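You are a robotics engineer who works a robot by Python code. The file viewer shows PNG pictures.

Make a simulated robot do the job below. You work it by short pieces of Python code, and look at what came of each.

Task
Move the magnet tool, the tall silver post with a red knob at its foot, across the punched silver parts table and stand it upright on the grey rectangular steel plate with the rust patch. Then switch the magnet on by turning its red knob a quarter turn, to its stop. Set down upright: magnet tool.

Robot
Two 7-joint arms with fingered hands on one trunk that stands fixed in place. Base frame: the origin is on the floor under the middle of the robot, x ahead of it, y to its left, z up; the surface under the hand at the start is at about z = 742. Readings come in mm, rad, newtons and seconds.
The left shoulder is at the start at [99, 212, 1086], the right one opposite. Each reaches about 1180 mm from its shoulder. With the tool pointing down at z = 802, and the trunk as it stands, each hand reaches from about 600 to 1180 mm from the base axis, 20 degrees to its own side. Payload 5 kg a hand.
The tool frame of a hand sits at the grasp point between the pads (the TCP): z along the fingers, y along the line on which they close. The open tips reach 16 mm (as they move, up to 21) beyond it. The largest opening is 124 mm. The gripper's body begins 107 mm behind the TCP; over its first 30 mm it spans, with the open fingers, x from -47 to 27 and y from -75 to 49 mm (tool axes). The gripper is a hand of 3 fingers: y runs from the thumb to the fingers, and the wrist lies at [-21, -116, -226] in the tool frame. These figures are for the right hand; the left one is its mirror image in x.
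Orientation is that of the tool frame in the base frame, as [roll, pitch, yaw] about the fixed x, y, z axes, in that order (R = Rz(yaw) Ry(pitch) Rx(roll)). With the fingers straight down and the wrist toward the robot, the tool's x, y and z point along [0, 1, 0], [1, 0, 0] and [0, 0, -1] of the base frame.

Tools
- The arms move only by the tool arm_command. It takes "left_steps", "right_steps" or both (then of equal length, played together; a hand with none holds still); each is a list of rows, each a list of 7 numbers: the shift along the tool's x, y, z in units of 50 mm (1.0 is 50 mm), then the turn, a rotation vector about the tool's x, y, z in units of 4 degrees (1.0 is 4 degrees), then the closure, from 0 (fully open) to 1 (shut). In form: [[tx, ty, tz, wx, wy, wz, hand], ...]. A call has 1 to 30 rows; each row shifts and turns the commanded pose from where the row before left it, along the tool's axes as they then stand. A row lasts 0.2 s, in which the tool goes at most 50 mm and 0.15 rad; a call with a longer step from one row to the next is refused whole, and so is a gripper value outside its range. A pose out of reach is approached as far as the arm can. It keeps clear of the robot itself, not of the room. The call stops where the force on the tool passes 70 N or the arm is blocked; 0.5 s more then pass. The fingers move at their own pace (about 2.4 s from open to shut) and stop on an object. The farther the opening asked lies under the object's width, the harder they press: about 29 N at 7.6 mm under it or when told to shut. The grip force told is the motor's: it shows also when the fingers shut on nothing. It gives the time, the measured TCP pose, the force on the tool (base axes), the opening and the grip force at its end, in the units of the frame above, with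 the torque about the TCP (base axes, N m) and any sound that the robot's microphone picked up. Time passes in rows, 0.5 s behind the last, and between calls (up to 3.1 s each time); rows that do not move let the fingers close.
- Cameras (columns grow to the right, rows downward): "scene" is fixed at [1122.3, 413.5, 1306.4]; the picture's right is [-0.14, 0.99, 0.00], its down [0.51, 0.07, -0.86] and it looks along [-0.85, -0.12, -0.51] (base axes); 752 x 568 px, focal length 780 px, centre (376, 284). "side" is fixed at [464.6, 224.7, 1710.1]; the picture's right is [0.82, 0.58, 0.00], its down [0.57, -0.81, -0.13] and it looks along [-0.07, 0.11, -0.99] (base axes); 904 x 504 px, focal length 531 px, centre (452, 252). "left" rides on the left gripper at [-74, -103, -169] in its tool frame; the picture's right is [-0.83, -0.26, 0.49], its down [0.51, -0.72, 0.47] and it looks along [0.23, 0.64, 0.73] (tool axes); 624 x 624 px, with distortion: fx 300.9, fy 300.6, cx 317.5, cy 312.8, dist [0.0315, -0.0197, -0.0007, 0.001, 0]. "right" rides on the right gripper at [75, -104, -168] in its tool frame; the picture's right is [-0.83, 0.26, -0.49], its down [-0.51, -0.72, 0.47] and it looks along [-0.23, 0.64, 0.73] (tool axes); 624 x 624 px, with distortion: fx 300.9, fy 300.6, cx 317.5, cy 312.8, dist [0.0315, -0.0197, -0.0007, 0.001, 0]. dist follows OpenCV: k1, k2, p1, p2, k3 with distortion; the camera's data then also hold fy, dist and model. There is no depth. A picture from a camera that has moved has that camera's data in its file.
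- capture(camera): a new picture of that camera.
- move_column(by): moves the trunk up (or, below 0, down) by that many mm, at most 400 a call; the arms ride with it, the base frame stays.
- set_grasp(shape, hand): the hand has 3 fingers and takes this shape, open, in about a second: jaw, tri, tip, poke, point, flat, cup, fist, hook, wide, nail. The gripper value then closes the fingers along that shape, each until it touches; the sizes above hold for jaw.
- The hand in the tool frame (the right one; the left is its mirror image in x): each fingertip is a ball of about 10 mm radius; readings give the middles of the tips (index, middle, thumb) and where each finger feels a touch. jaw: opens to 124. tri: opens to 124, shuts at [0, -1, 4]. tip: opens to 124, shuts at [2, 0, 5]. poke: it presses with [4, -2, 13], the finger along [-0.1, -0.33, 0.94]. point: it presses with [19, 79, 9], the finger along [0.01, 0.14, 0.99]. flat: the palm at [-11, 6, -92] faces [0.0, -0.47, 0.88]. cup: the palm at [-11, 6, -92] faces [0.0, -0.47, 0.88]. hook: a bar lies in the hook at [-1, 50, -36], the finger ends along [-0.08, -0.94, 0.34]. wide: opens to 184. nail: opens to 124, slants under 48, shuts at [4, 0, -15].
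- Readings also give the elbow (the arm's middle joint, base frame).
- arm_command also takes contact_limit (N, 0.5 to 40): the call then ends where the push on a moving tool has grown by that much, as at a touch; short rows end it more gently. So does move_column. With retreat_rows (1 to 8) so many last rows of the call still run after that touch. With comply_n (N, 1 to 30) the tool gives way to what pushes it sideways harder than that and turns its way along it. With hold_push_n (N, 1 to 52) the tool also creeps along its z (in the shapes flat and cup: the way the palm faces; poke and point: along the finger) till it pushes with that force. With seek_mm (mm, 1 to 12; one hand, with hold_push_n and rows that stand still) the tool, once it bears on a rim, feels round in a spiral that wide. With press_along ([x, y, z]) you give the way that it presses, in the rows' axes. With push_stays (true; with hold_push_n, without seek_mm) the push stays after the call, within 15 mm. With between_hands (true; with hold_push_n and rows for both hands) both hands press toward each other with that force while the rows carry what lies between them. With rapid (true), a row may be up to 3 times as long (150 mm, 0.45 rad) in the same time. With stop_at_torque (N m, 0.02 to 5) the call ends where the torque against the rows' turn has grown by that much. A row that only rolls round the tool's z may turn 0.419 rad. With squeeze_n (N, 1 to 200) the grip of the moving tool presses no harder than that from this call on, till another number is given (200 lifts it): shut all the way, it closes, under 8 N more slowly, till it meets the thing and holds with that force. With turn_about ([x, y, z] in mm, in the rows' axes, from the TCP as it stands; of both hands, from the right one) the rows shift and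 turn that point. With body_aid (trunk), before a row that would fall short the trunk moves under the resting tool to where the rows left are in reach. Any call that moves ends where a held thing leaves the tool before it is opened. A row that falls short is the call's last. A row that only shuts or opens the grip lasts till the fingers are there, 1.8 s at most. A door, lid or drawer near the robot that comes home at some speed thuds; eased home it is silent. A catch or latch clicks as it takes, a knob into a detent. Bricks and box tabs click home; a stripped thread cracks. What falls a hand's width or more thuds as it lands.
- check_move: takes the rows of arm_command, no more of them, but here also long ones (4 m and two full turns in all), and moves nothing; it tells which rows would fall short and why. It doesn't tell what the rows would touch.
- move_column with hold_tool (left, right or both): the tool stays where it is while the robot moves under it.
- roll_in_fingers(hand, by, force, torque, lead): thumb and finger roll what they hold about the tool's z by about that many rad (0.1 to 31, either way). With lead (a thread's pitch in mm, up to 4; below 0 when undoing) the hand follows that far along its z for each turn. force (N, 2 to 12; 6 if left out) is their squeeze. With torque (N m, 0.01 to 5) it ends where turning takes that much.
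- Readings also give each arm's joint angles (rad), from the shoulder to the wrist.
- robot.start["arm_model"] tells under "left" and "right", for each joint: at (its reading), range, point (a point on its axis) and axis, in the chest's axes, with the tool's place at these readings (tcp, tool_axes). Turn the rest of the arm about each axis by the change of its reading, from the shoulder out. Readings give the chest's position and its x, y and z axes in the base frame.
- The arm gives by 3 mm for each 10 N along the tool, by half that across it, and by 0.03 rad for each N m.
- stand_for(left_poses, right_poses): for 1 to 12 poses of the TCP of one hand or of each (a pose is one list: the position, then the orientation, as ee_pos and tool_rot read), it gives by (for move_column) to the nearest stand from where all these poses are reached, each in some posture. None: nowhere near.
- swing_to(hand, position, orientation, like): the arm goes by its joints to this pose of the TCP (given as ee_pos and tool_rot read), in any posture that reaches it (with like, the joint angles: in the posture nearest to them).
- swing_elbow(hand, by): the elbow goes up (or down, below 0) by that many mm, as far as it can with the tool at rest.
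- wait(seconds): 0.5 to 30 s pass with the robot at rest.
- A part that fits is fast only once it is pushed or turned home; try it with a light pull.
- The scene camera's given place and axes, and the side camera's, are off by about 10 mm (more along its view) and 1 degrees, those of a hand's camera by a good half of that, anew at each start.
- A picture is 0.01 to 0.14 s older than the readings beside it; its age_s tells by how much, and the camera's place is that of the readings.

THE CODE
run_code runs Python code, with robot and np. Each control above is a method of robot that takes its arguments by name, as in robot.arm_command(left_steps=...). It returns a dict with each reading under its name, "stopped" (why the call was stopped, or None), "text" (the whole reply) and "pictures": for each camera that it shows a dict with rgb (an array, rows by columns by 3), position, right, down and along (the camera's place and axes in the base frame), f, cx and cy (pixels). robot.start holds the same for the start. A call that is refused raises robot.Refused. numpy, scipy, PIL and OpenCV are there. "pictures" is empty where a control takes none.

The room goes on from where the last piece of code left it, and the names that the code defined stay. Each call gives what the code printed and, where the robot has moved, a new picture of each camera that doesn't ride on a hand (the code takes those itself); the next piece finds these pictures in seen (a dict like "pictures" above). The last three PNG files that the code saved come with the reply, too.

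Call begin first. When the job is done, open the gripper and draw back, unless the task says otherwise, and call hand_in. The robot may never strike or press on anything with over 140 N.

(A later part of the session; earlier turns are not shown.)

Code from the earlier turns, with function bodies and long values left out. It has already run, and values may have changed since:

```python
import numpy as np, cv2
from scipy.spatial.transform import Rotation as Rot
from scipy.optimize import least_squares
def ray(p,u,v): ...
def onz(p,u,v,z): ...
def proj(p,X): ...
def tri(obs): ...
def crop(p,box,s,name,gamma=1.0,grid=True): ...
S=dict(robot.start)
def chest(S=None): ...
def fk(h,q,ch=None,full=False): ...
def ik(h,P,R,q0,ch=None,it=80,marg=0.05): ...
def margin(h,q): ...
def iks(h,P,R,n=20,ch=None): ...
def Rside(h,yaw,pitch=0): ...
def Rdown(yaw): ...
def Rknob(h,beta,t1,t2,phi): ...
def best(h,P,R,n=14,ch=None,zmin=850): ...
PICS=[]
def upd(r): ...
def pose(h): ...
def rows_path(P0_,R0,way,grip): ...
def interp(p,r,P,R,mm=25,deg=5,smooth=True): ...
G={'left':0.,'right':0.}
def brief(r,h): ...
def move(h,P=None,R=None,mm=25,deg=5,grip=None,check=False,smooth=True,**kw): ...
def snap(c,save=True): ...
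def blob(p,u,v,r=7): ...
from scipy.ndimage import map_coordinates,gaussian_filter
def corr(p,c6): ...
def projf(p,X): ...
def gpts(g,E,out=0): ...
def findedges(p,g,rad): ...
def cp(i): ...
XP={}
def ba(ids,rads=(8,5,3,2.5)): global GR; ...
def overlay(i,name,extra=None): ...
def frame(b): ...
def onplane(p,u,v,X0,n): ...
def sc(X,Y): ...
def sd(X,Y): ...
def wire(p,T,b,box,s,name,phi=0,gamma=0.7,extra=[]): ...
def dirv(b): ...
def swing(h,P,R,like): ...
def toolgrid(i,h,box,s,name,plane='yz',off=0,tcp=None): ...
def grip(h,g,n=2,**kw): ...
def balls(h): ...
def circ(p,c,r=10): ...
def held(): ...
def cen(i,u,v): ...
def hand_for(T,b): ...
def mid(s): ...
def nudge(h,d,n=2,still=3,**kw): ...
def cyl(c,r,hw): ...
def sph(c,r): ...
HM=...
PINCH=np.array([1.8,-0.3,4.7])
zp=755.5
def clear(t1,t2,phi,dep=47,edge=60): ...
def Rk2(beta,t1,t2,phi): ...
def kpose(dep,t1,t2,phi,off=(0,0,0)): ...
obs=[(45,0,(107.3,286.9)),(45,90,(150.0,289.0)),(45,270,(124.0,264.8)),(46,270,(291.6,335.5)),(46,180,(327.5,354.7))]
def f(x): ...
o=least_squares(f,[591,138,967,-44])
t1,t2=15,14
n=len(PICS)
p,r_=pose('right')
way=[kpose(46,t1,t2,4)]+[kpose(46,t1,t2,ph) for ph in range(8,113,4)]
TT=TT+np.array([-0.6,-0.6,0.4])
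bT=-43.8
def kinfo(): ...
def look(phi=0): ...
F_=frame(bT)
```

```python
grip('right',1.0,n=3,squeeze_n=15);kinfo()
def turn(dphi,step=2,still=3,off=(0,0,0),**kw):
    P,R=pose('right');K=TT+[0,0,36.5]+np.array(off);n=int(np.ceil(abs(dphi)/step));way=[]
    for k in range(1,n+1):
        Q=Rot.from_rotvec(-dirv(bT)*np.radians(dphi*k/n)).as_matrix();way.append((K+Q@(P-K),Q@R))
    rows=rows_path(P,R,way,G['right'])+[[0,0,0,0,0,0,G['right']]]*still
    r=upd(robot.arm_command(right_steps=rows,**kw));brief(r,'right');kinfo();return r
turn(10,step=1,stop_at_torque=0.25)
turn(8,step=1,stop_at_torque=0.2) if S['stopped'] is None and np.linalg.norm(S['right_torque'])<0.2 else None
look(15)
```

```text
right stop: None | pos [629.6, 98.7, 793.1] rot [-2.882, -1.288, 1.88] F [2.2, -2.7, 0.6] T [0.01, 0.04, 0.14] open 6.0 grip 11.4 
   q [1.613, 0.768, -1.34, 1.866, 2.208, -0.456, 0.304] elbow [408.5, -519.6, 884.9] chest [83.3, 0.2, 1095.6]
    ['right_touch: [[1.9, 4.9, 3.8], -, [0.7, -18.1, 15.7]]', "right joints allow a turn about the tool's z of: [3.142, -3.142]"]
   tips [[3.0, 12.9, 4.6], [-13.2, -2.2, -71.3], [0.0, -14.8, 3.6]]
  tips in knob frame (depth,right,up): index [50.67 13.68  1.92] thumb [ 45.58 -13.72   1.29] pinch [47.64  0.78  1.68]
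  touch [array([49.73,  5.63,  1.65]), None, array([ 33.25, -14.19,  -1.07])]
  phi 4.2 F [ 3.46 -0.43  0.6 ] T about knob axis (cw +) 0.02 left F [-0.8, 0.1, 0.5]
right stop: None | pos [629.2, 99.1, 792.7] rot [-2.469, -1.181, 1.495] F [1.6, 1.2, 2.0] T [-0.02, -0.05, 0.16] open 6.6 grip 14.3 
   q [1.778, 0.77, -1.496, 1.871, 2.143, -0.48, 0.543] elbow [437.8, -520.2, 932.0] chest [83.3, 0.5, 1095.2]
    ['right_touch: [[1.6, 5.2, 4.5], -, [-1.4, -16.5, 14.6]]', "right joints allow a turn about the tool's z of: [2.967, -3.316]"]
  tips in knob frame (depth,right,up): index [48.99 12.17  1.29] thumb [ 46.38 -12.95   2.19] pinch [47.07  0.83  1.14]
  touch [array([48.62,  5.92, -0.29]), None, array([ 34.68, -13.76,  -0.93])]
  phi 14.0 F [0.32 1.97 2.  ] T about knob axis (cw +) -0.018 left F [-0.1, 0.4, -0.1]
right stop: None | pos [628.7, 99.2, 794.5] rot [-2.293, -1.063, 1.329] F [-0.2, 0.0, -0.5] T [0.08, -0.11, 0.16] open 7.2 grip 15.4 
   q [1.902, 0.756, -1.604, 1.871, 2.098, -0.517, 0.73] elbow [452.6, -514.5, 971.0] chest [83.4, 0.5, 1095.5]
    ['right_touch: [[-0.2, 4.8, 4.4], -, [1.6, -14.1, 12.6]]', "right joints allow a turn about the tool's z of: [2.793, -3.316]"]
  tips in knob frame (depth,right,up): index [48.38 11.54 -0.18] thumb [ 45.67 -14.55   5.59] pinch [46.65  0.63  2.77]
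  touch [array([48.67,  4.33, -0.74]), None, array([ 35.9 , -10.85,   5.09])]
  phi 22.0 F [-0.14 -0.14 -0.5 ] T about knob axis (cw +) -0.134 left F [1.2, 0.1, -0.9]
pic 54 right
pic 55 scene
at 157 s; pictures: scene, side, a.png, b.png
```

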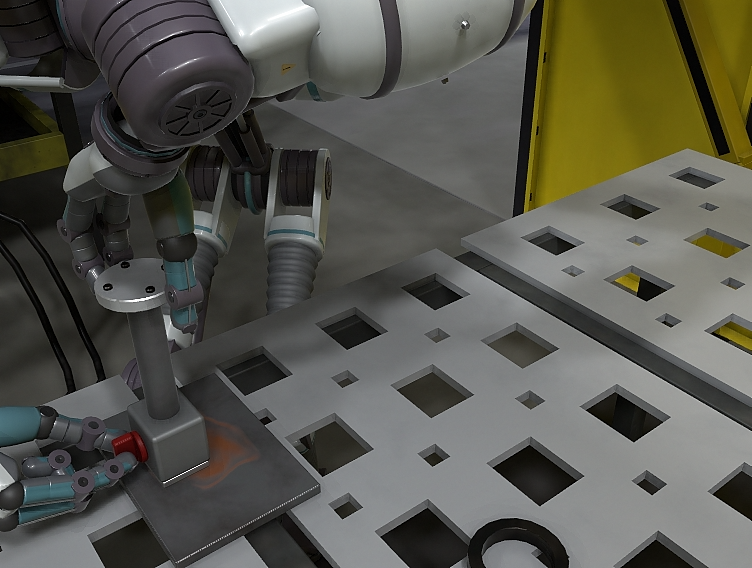

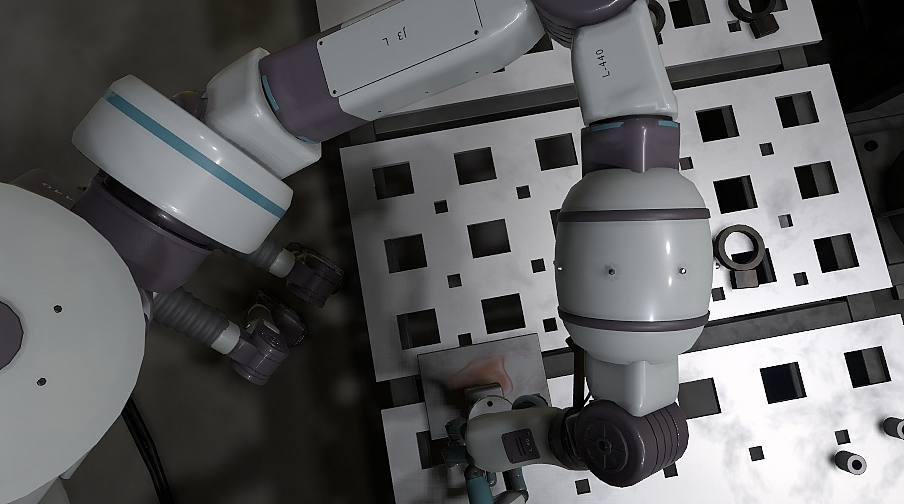

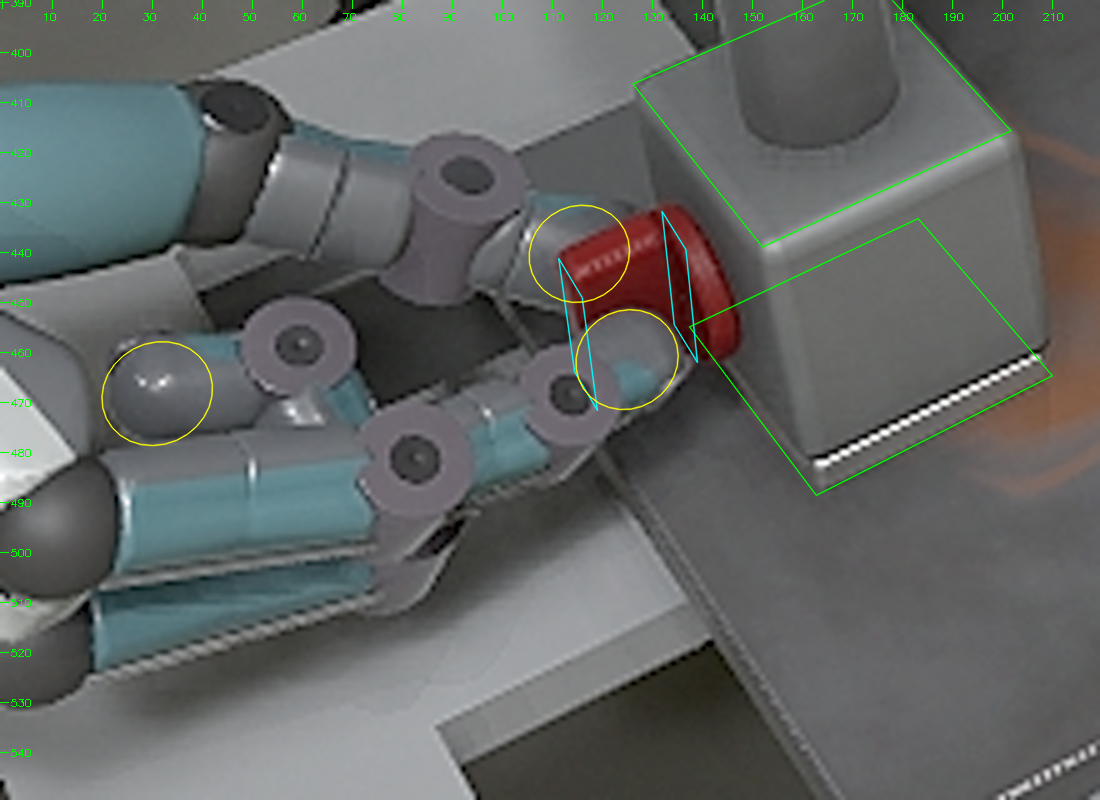

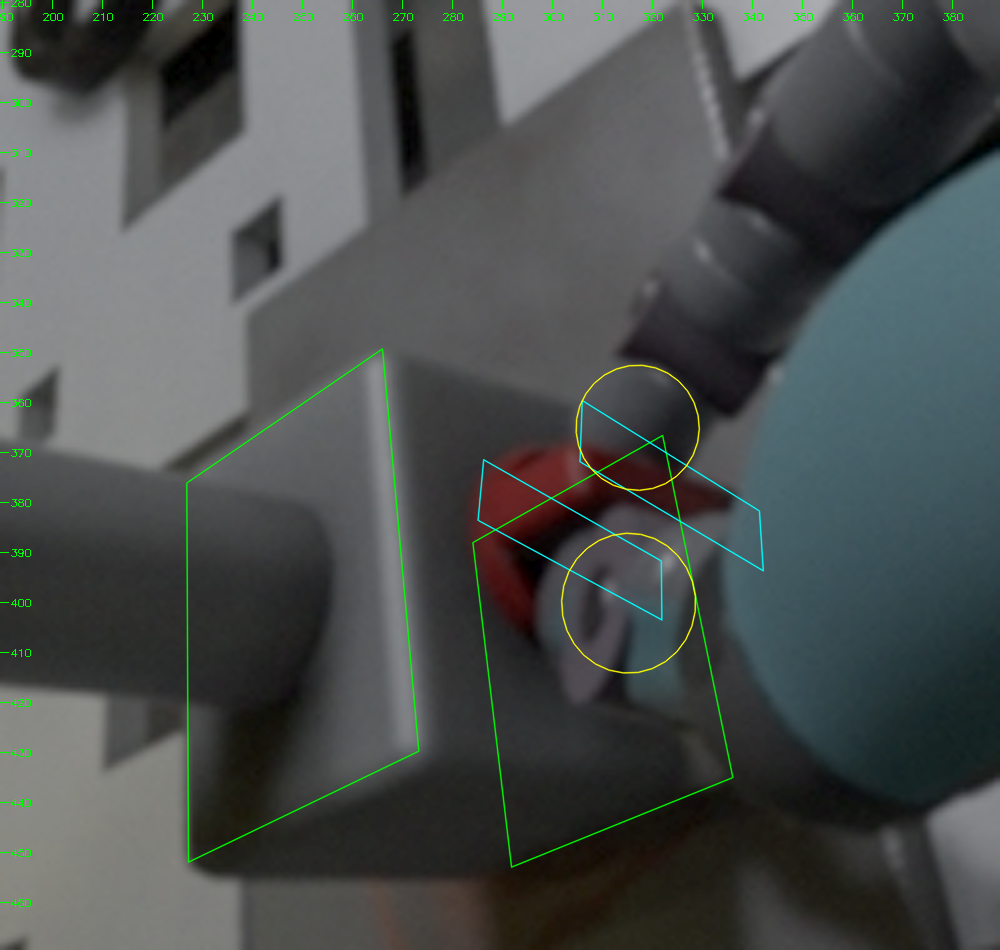

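```python
grip('right',1.0,n=4,squeeze_n=200);kinfo()
r=upd(robot.wait(seconds=1));kinfo()
turn(5,step=1,stop_at_torque=0.15)
look(0)
```

```text
right stop: None | pos [628.6, 99.3, 794.3] rot [-2.294, -1.063, 1.335] F [-0.4, -0.4, -1.8] T [0.07, -0.1, 0.26] open 5.1 grip 29.4 
   q [1.901, 0.756, -1.604, 1.871, 2.1, -0.518, 0.728] elbow [452.6, -514.5, 971.0] chest [83.4, 0.5, 1095.5]
    ['right_touch: [[1.7, 4.6, 3.4], -, [0.2, -13.8, 10.5]]', "right joints allow a turn about the tool's z of: [2.793, -3.316]"]
   tips [[2.4, 10.5, 4.9], [-13.2, -2.2, -71.3], [-1.9, -15.2, 2.8]]
  tips in knob frame (depth,right,up): index [48.77 10.6  -0.91] thumb [ 45.6  -14.58   5.38] pinch [46.5   0.61  2.57]
  touch [array([48.93,  4.82,  1.11]), None, array([ 38.2 , -11.5 ,   4.23])]
  phi 22.0 F [-0.01 -0.57 -1.8 ] T about knob axis (cw +) -0.122 left F [0.7, 0.1, 0.4]
  tips in knob frame (depth,right,up): index [48.77 10.6  -0.81] thumb [ 45.6  -14.58   5.48] pinch [46.5   0.61  2.67]
  touch [array([47.65,  5.03,  0.07]), None, array([ 37.7 , -11.53,   4.2 ])]
  phi 22.0 F [ 0.22  0.35 -2.8 ] T about knob axis (cw +) -0.106 left F [-0.7, -0.3, -0.6]
right stop: None | pos [627.8, 98.7, 792.5] rot [-2.208, -0.985, 1.265] F [0.3, -3.5, -3.4] T [0.05, -0.12, 0.26] open 4.6 grip 29.0 
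   q [1.953, 0.74, -1.646, 1.859, 2.086, -0.567, 0.824] elbow [464.7, -508.6, 988.3] chest [83.5, 0.2, 1095.5]
    ['right_touch: [[3.0, 3.7, 4.3], -, [2.7, -14.5, 11.2]]', "right joints allow a turn about the tool's z of: [2.793, -3.316]"]
  tips in knob frame (depth,right,up): index [47.93  9.82 -2.03] thumb [ 44.72 -13.15   6.73] pinch [46.34 -0.38  0.69]
  touch [array([47.37,  3.63,  0.04]), None, array([ 36.64, -11.63,   5.61])]
  phi 27.1 F [ 2.64 -2.32 -3.4 ] T about knob axis (cw +) -0.125 left F [0.1, 0.2, -0.3]
pic 56 right
pic 57 scene
at 160 s; pictures: scene, side, a.png, b.png
```

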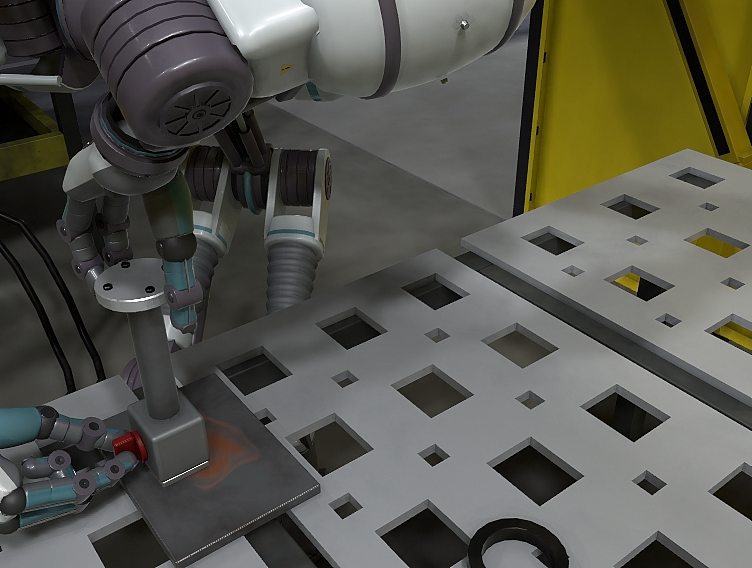

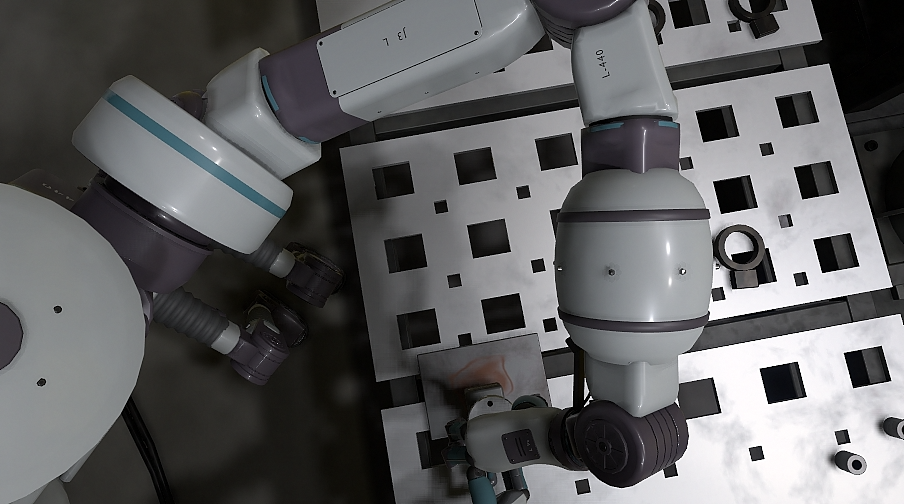

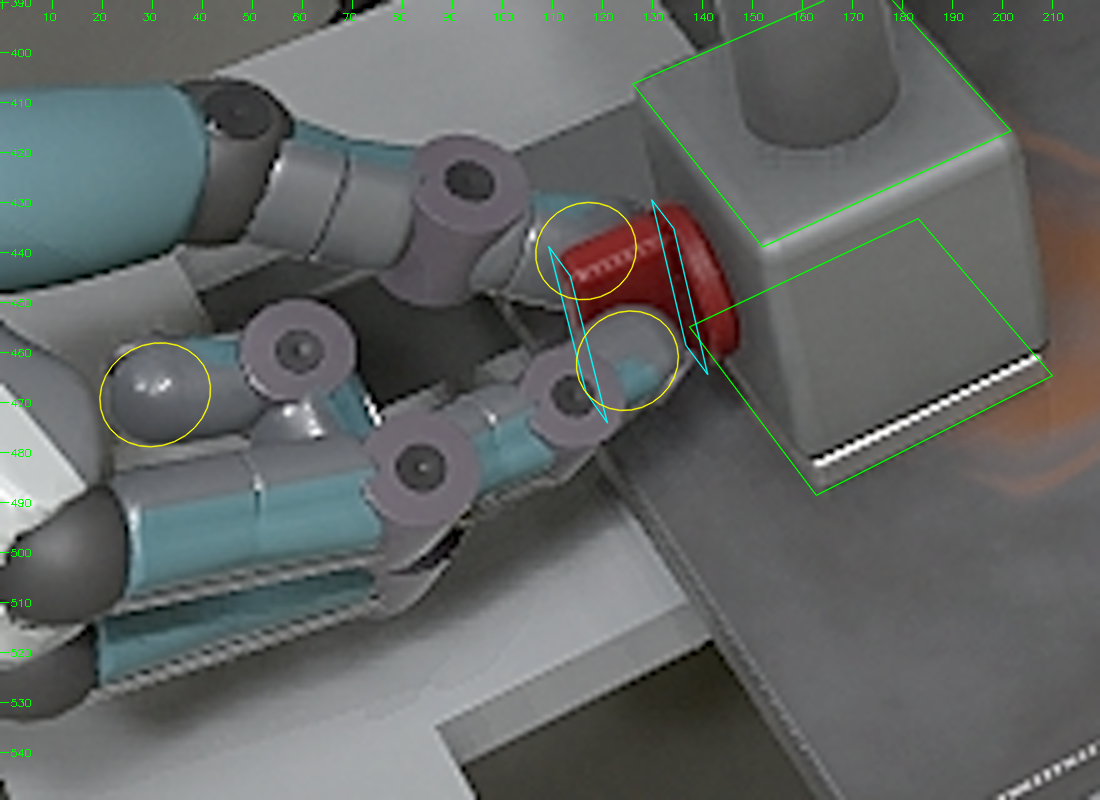

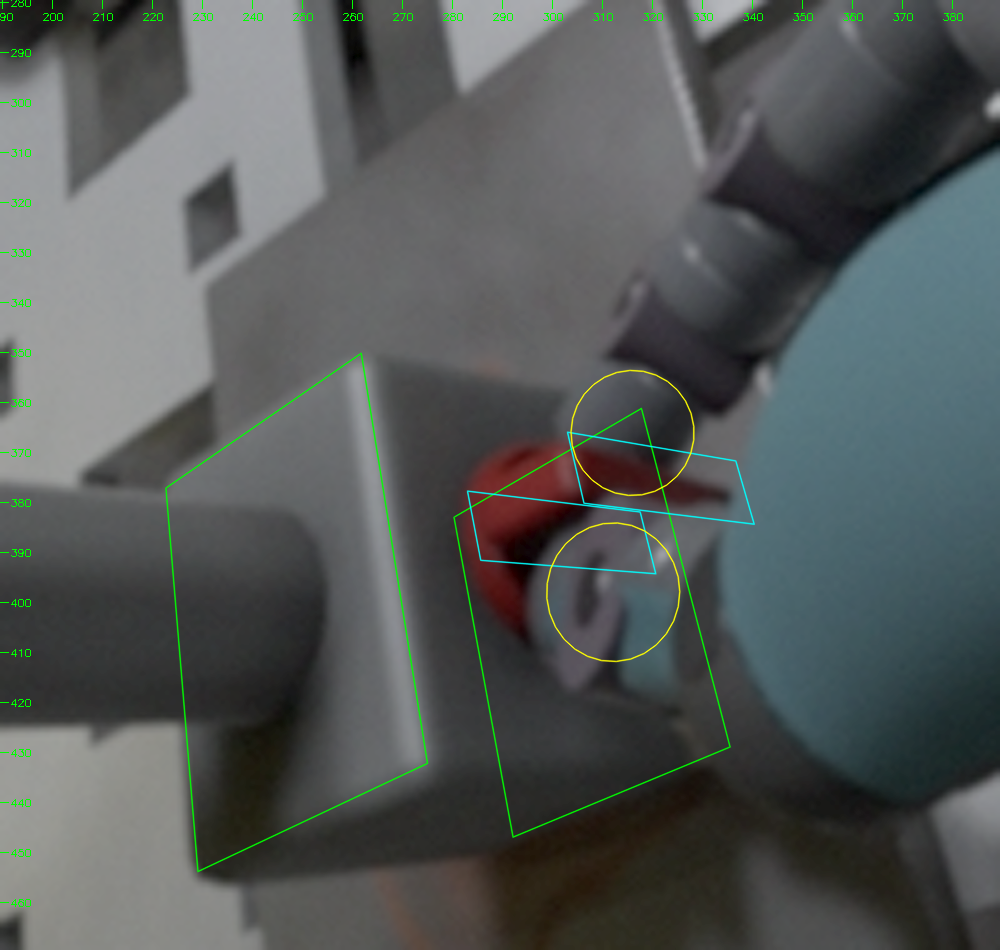

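```python
grip('right',1.0,n=3,squeeze_n=21)
turn(15,step=1.5,stop_at_torque=0.2,off=frame(bT)@np.array([0,-0.8,0]))
look(22)
```

```text
right stop: None | pos [628.5, 99.6, 790.6] rot [-2.2, -0.981, 1.253] F [-0.8, -4.0, -5.2] T [-0.06, 0.01, 0.18] open 4.1 grip 21.2 
   q [1.955, 0.74, -1.648, 1.859, 2.084, -0.565, 0.827] elbow [464.7, -508.6, 988.3] chest [83.6, 0.2, 1095.4]
    ['right_touch: [[6.6, 5.1, 4.8], -, [3.8, -12.5, 11.0]]', "right joints allow a turn about the tool's z of: [2.793, -3.316]"]
   tips [[10.1, 11.7, 4.3], [-13.0, -3.0, -72.1], [3.7, -14.4, 2.9]]
right stop: None | pos [627.2, 99.6, 792.8] rot [-2.045, -0.745, 1.135] F [-3.4, -2.0, 0.3] T [0.15, 0.1, 0.24] open 5.1 grip 20.7 
   q [2.086, 0.674, -1.745, 1.808, 2.107, -0.726, 1.038] elbow [492.1, -483.8, 1030.3] chest [82.9, 0.3, 1095.8]
    ['right_touch: [[2.1, 4.6, 3.8], -, [3.0, -12.5, 10.1]]', "right joints allow a turn about the tool's z of: [2.443, -2.967]"]
  tips in knob frame (depth,right,up): index [47.34  8.76 -6.64] thumb [42.13 -8.15 10.66] pinch [45.29 -0.14  0.74]
  touch [array([47.23,  3.59, -1.96]), None, array([37.02, -8.03,  7.72])]
  phi 42.1 F [-1.07 -3.8   0.3 ] T about knob axis (cw +) -0.042 left F [-0.1, -0.8, -0.5]
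pic 58 right
pic 59 scene
at 164 s; pictures: scene, side, a.png, b.png
```

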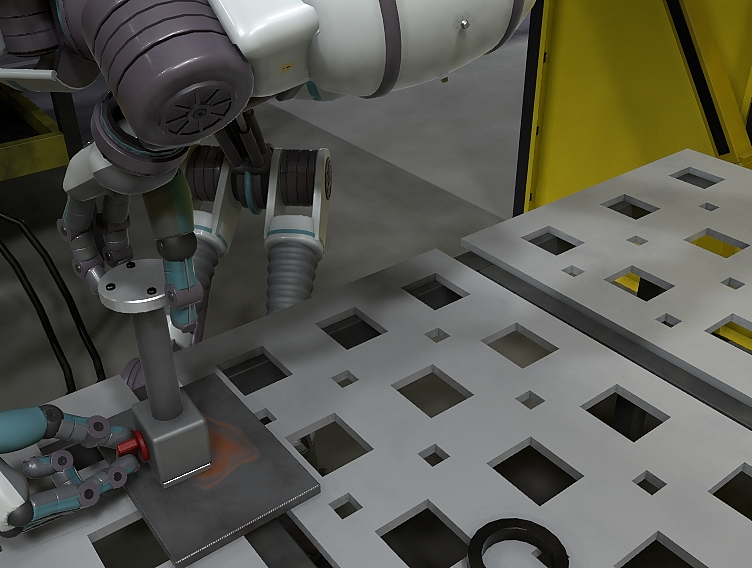

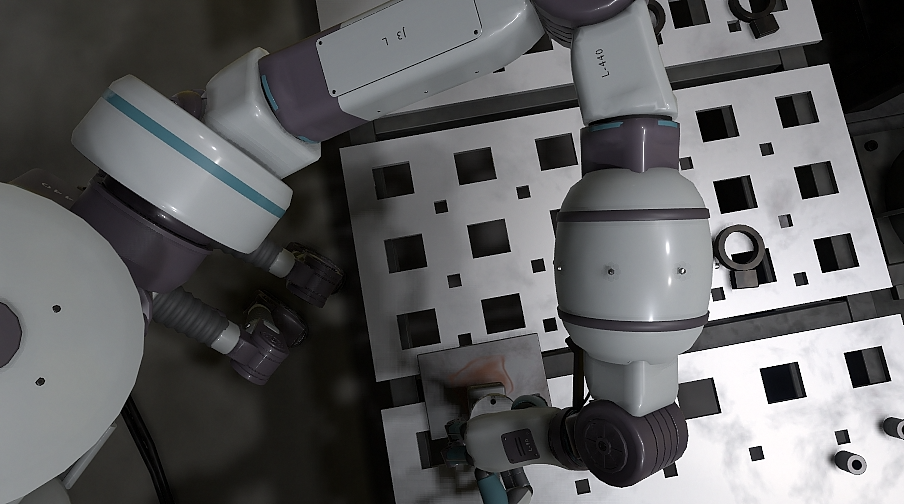

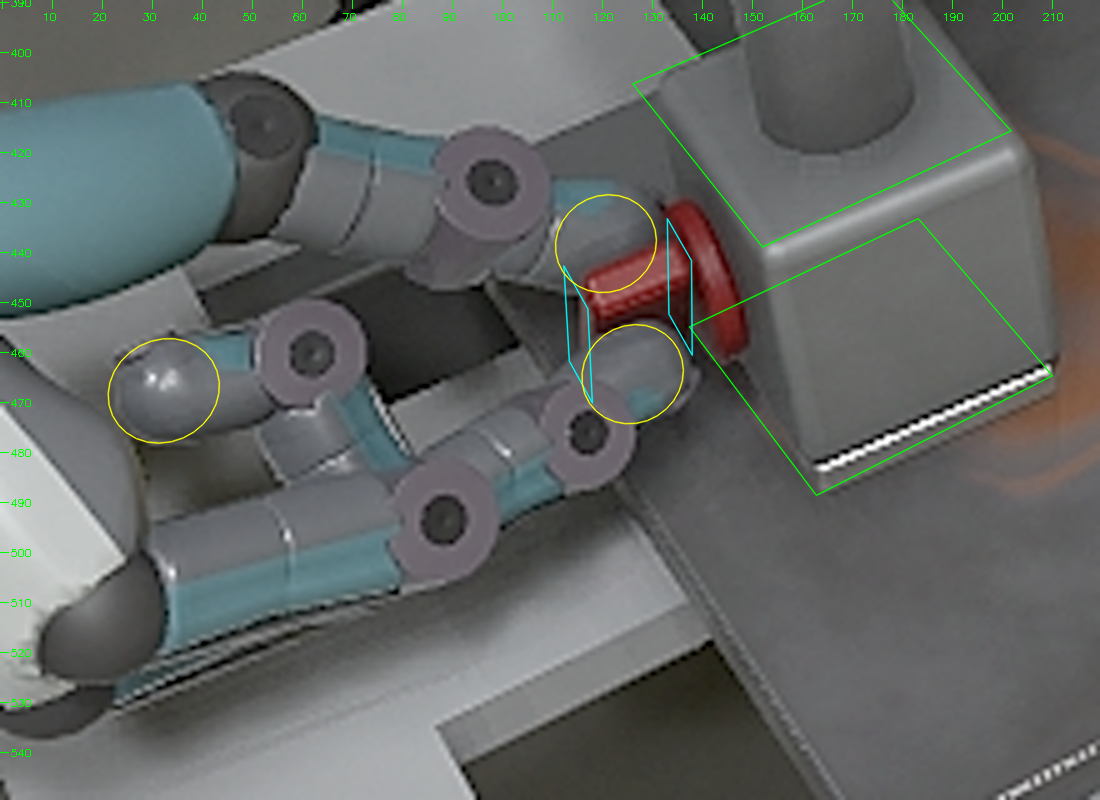

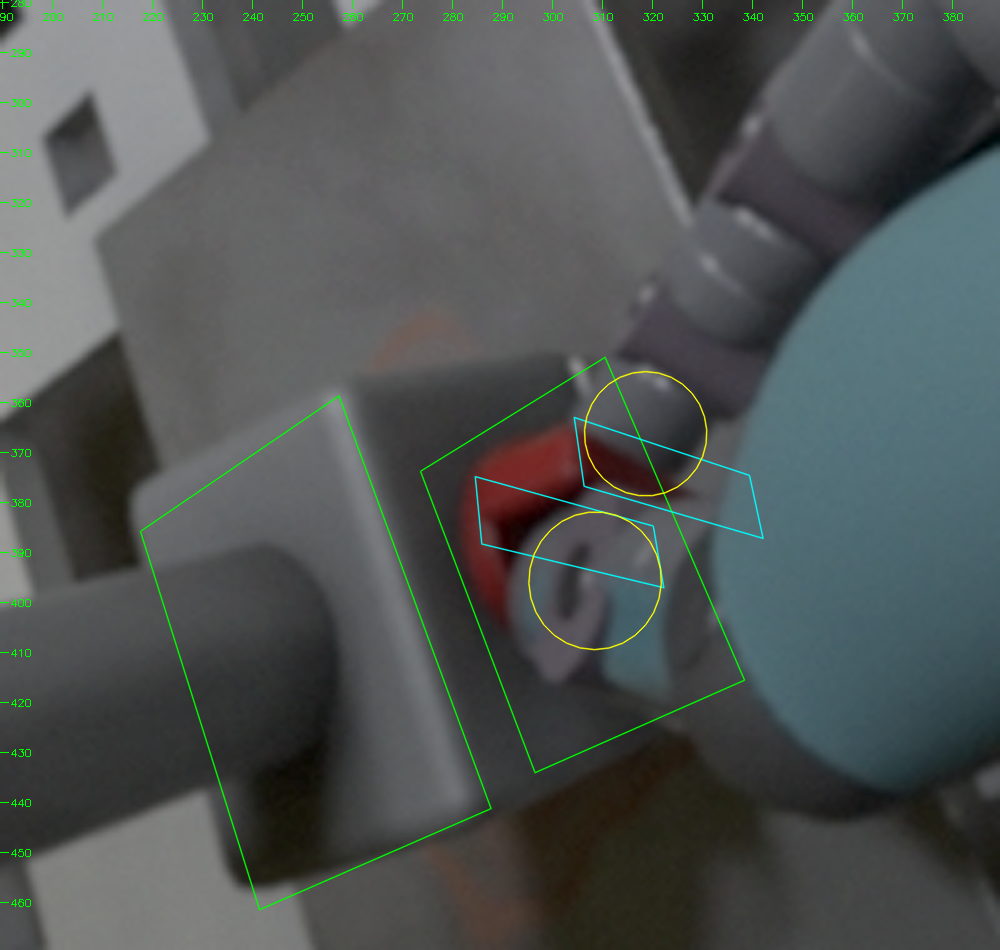

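```python
grip('right',1.0,n=3,squeeze_n=11)
def fit_tool(verbose=True):
    snap('scene',False);i=len(PICS)-1;snap('left',False);j=i+1
    x=np.array([TT[0],TT[1],967.3,bT])
    def dark(i,u,v,r):
        g=PICS[i]['rgb'].astype(float).mean(2);best=None
        sm=gaussian_filter(g,2.2);x0,y0=int(u)-r,int(v)-r;w=sm[y0:y0+2*r+1,x0:x0+2*r+1];k=np.unravel_index(w.argmin(),w.shape);u,v=x0+k[1],y0+k[0]
        for _ in range(5):
            yy,xx=np.mgrid[int(v)-8:int(v)+9,int(u)-8:int(u)+9];w=g[yy,xx];ww=np.clip(55-w,0,25)*((xx-u)**2+((yy-v)*(1.3 if PICS[i]['cam']=='scene' else 1))**2<44)
            u,v=(ww*xx).sum()/ww.sum(),(ww*yy).sum()/ww.sum()
        return u,v
    obs=[]
    for k,an in((i,0),(i,90),(j,180),(j,270)):
        u,v=projf(cp(k),x[:3]+25.9*dirv(x[3]+an))[0];obs.append((k,an,dark(k,u,v,7)))
    f=lambda x:np.concatenate([projf(cp(i),x[:3]+25.9*dirv(x[3]+an))[0]-uv for i,an,uv in obs])
    o=least_squares(f,x);print('tool',o.x,'res',o.fun);return o.x
x=fit_tool();TT=np.array([x[0]-0.5,x[1]-0.5,755.4]);bT=x[3]-0.5
r=upd(robot.wait(seconds=1));kinfo()
look(35)
```

```text
right stop: None | pos [627.4, 99.6, 792.9] rot [-2.046, -0.743, 1.133] F [-2.3, -2.5, 0.0] T [0.12, 0.09, 0.1] open 5.1 grip 11.0 
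   q [2.087, 0.675, -1.747, 1.81, 2.105, -0.724, 1.044] elbow [492.1, -483.8, 1030.3] chest [83.0, 0.3, 1095.8]
    ['right_touch: [[2.1, 4.7, 4.0], -, [2.4, -11.3, 9.4]]', "right joints allow a turn about the tool's z of: [2.443, -2.967]"]
   tips [[2.5, 11.4, 5.3], [-13.0, -3.0, -72.1], [2.0, -13.8, 3.8]]
pic 60 scene
pic 61 left
tool [592.93 139.78 967.46 -48.62] res [ 0.17  0.1   0.16  0.12 -0.34  0.07  0.08 -0.26]
  tips in knob frame (depth,right,up): index [48.93 10.17 -6.67] thumb [46.82 -9.11 11.74] pinch [47.67  1.14  0.72]
  touch [array([49.87,  5.01, -2.74]), None, array([40.39, -6.94,  7.75])]
  phi 42.2 F [ 0.23 -2.18  0.3 ] T about knob axis (cw +) 0.011 left F [0.0, -0.9, 0.1]
pic 62 right
pic 63 scene
at 166 s; pictures: scene, side, a.png, b.png
```

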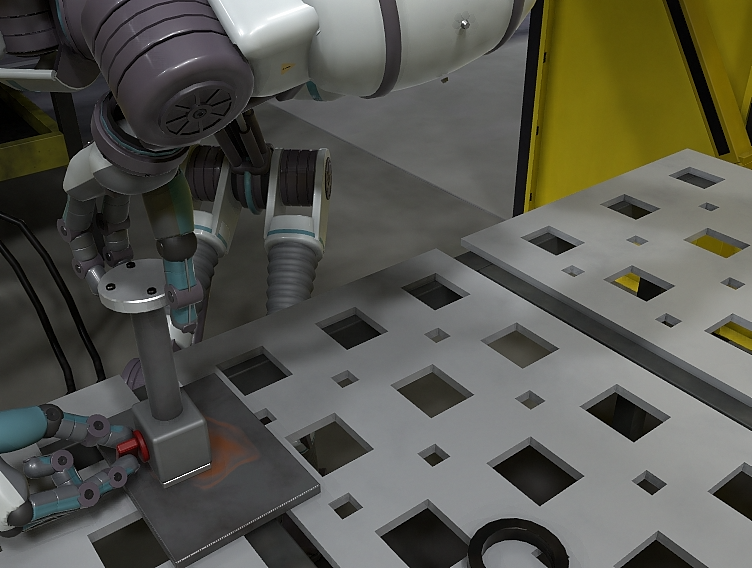

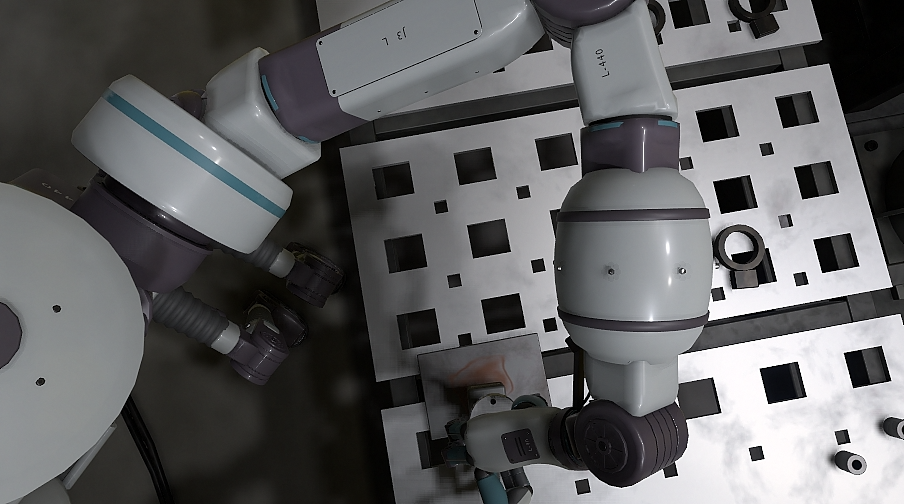

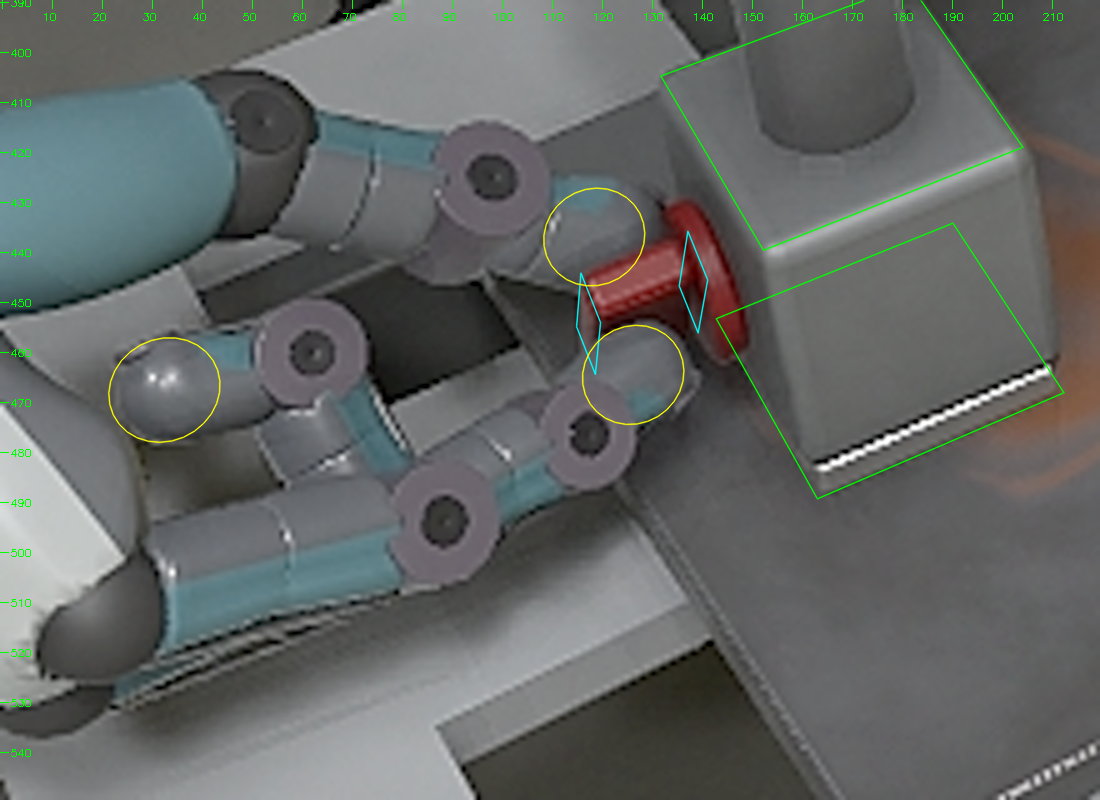

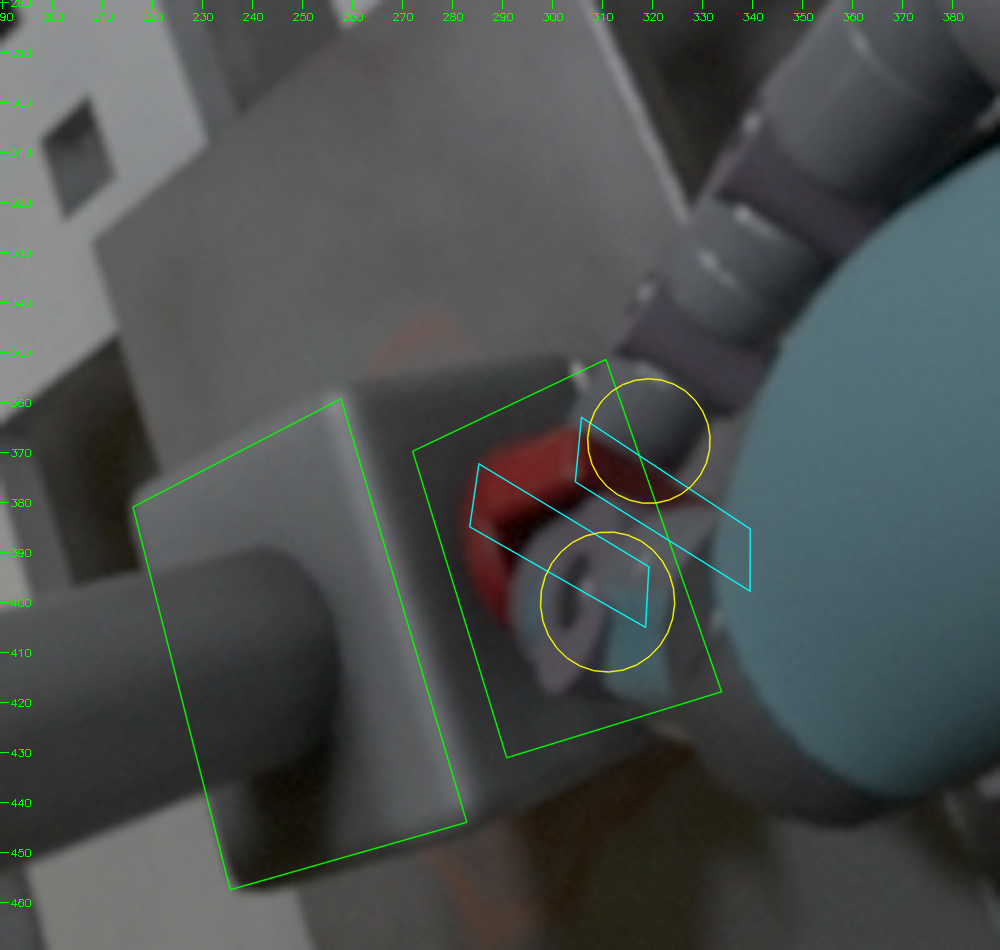

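```python
def turn2(dphi,step=1.5,still=3,shift=(0,0,0),bax=-44.5,**kw):
    P,R=pose('right');K=P+R@PINCH;n=int(np.ceil(abs(dphi)/step));way=[];sh=frame(bT)@np.array(shift,float)
    for k in range(1,n+1):
        Q=Rot.from_rotvec(-dirv(bax)*np.radians(dphi*k/n)).as_matrix();way.append((K+Q@(P-K)+sh*k/n,Q@R))
    rows=rows_path(P,R,way,G['right'])+[[0,0,0,0,0,0,G['right']]]*still
    r=upd(robot.arm_command(right_steps=rows,**kw));brief(r,'right');kinfo();return r
r=turn2(14,shift=(-0.6,-0.4,0),stop_at_torque=0.2)
if r['stopped'] is None and np.linalg.norm(r['right_force'])<6: r=turn2(14,stop_at_torque=0.2)
look(62)
```

```text
right stop: None | pos [627.3, 100.8, 793.6] rot [-1.958, -0.509, 1.076] F [2.3, 0.5, 2.5] T [0.08, 0.03, 0.02] open 6.5 grip 11.0 
   q [2.161, 0.602, -1.794, 1.74, 2.147, -0.902, 1.199] elbow [512.2, -452.5, 1058.9] chest [83.3, 0.6, 1095.8]
    ['right_touch: [[0.8, 5.6, 3.9], -, [3.0, -7.9, 5.9]]', "right joints allow a turn about the tool's z of: [2.094, -2.967]"]
  tips in knob frame (depth,right,up): index [48.41  8.73 -8.05] thumb [45.93 -6.09 12.34] pinch [46.93  1.75  1.27]
  touch [array([49.12,  4.34, -3.72]), None, array([43.97, -1.68,  7.6 ])]
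  phi 56.2 F [1.13 2.07 2.5 ] T about knob axis (cw +) -0.029 left F [0.5, 0.0, -0.2]
right stop: None | pos [627.8, 101.1, 793.6] rot [-1.89, -0.277, 1.051] F [0.3, 1.8, 1.3] T [0.09, 0.0, 0.02] open 6.3 grip 10.8 
   q [2.211, 0.517, -1.841, 1.644, 2.229, -1.084, 1.304] elbow [533.6, -417.7, 1079.0] chest [83.5, 0.4, 1096.6]
    ['right_touch: [[0.8, 5.0, 5.6], -, [3.1, -8.8, 5.9]]', "right joints allow a turn about the tool's z of: [1.745, -3.142]"]
  tips in knob frame (depth,right,up): index [48.46  7.02 -9.7 ] thumb [45.99 -4.09 14.07] pinch [47.04  2.19  1.05]
  touch [array([47.64,  2.92, -4.34]), None, array([43.73,  0.12,  8.8 ])]
  phi 70.0 F [-1.16  1.4   1.3 ] T about knob axis (cw +) -0.059 left F [-0.3, 0.1, 0.2]
pic 64 right
pic 65 scene
at 171 s; pictures: scene, side, a.png, b.png
```

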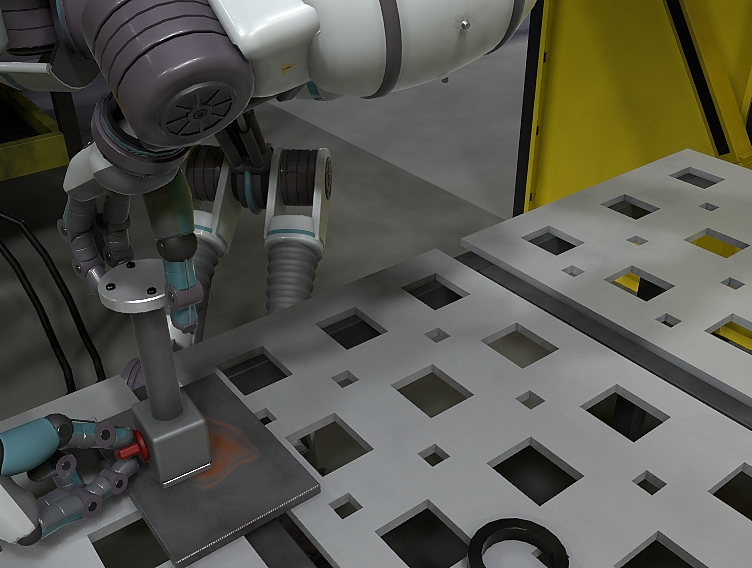

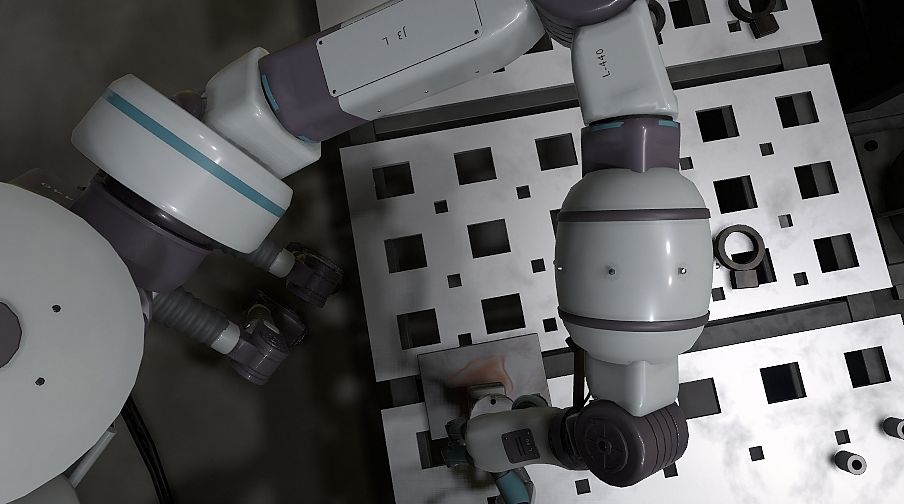

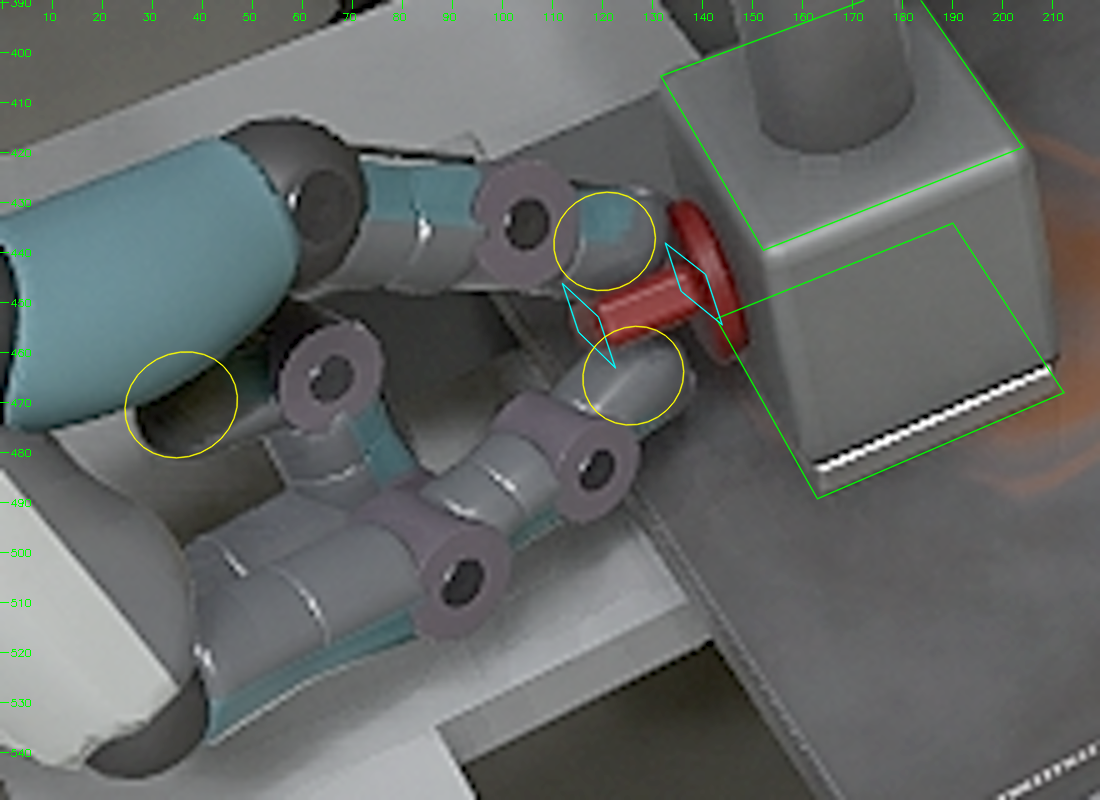

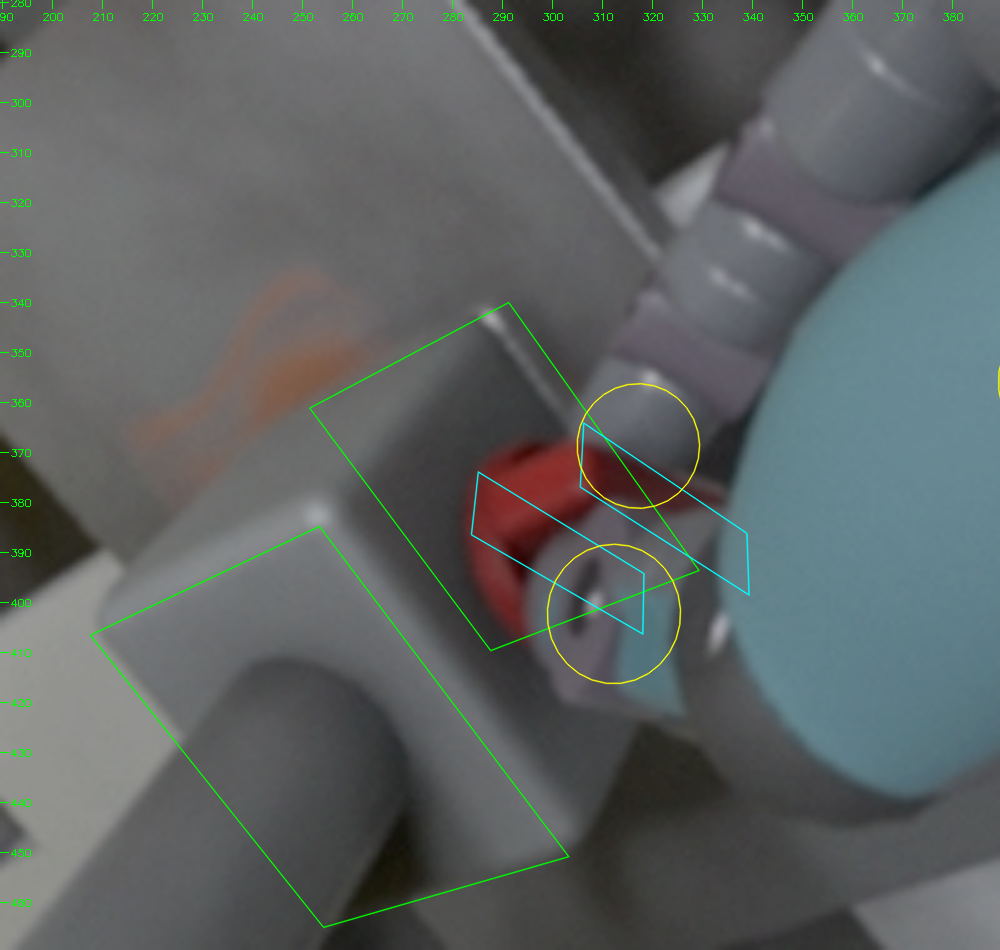

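```python
r=turn2(14,stop_at_torque=0.2)
if r['stopped'] is None and np.linalg.norm(r['right_force'])<6: r=turn2(10,step=1,stop_at_torque=0.15)
look(85)
def clear_now():
    P,R=pose('right');out={};edge=XP['C']@dirv(-45)
    for k,X in HM.items():
        W=X@R.T+P;s=W@dirv(-45)-edge;z=W[:,2]
        out[k]=round(float(np.minimum(z-742.5,np.where(s<0,z-zp,np.hypot(s,np.maximum(z-zp,0)))).min()),1)
    print(out)
clear_now()
```

```text
right stop: None | pos [627.6, 101.0, 793.7] rot [-1.826, -0.038, 1.043] F [2.8, 0.7, 0.1] T [0.1, -0.02, -0.01] open 5.6 grip 10.7 
   q [2.248, 0.422, -1.89, 1.527, 2.327, -1.278, 1.391] elbow [551.4, -375.6, 1092.1] chest [84.4, 0.4, 1095.0]
    ['right_touch: [[1.0, 5.6, 5.2], -, [3.3, -7.2, 5.4]]', "right joints allow a turn about the tool's z of: [1.222, -3.142]"]
  tips in knob frame (depth,right,up): index [ 48.61   3.85 -10.6 ] thumb [46.42 -1.93 14.66] pinch [46.99  1.78  0.97]
  touch [array([48.13,  1.55, -4.89]), None, array([44.3 ,  2.18,  7.52])]
  phi 84.1 F [1.3  2.58 0.1 ] T about knob axis (cw +) -0.076 left F [0.7, 0.4, -0.5]
right stop: None | pos [627.8, 100.9, 793.3] rot [-1.782, 0.131, 1.039] F [3.9, 2.0, -0.8] T [0.14, 0.01, -0.02] open 5.6 grip 10.9 
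   q [2.248, 0.358, -1.913, 1.438, 2.384, -1.417, 1.461] elbow [558.5, -345.3, 1089.2] chest [84.4, 0.4, 1095.0]
    ['right_touch: [[0.2, 7.0, 5.0], -, [3.1, -10.9, 8.6]]', "right joints allow a turn about the tool's z of: [1.047, -3.142]"]
  tips in knob frame (depth,right,up): index [ 48.99   1.77 -11.26] thumb [46.59  0.97 14.09] pinch [47.21  1.74  0.48]
  touch [array([49.19, -0.26, -6.45]), None, array([40.68,  2.21,  9.77])]
  phi 94.1 F [ 1.04  4.26 -0.8 ] T about knob axis (cw +) -0.077 left F [-0.2, 0.2, -0.3]
pic 66 right
pic 67 scene
{'iDIP': 5.2, 'iPIP': 6.3, 'mPIP': 6.2, 'MCP': 15.7, 'palm': 32.8, 'wrist': 155.2}
at 177 s; pictures: scene, side, a.png, b.png
```

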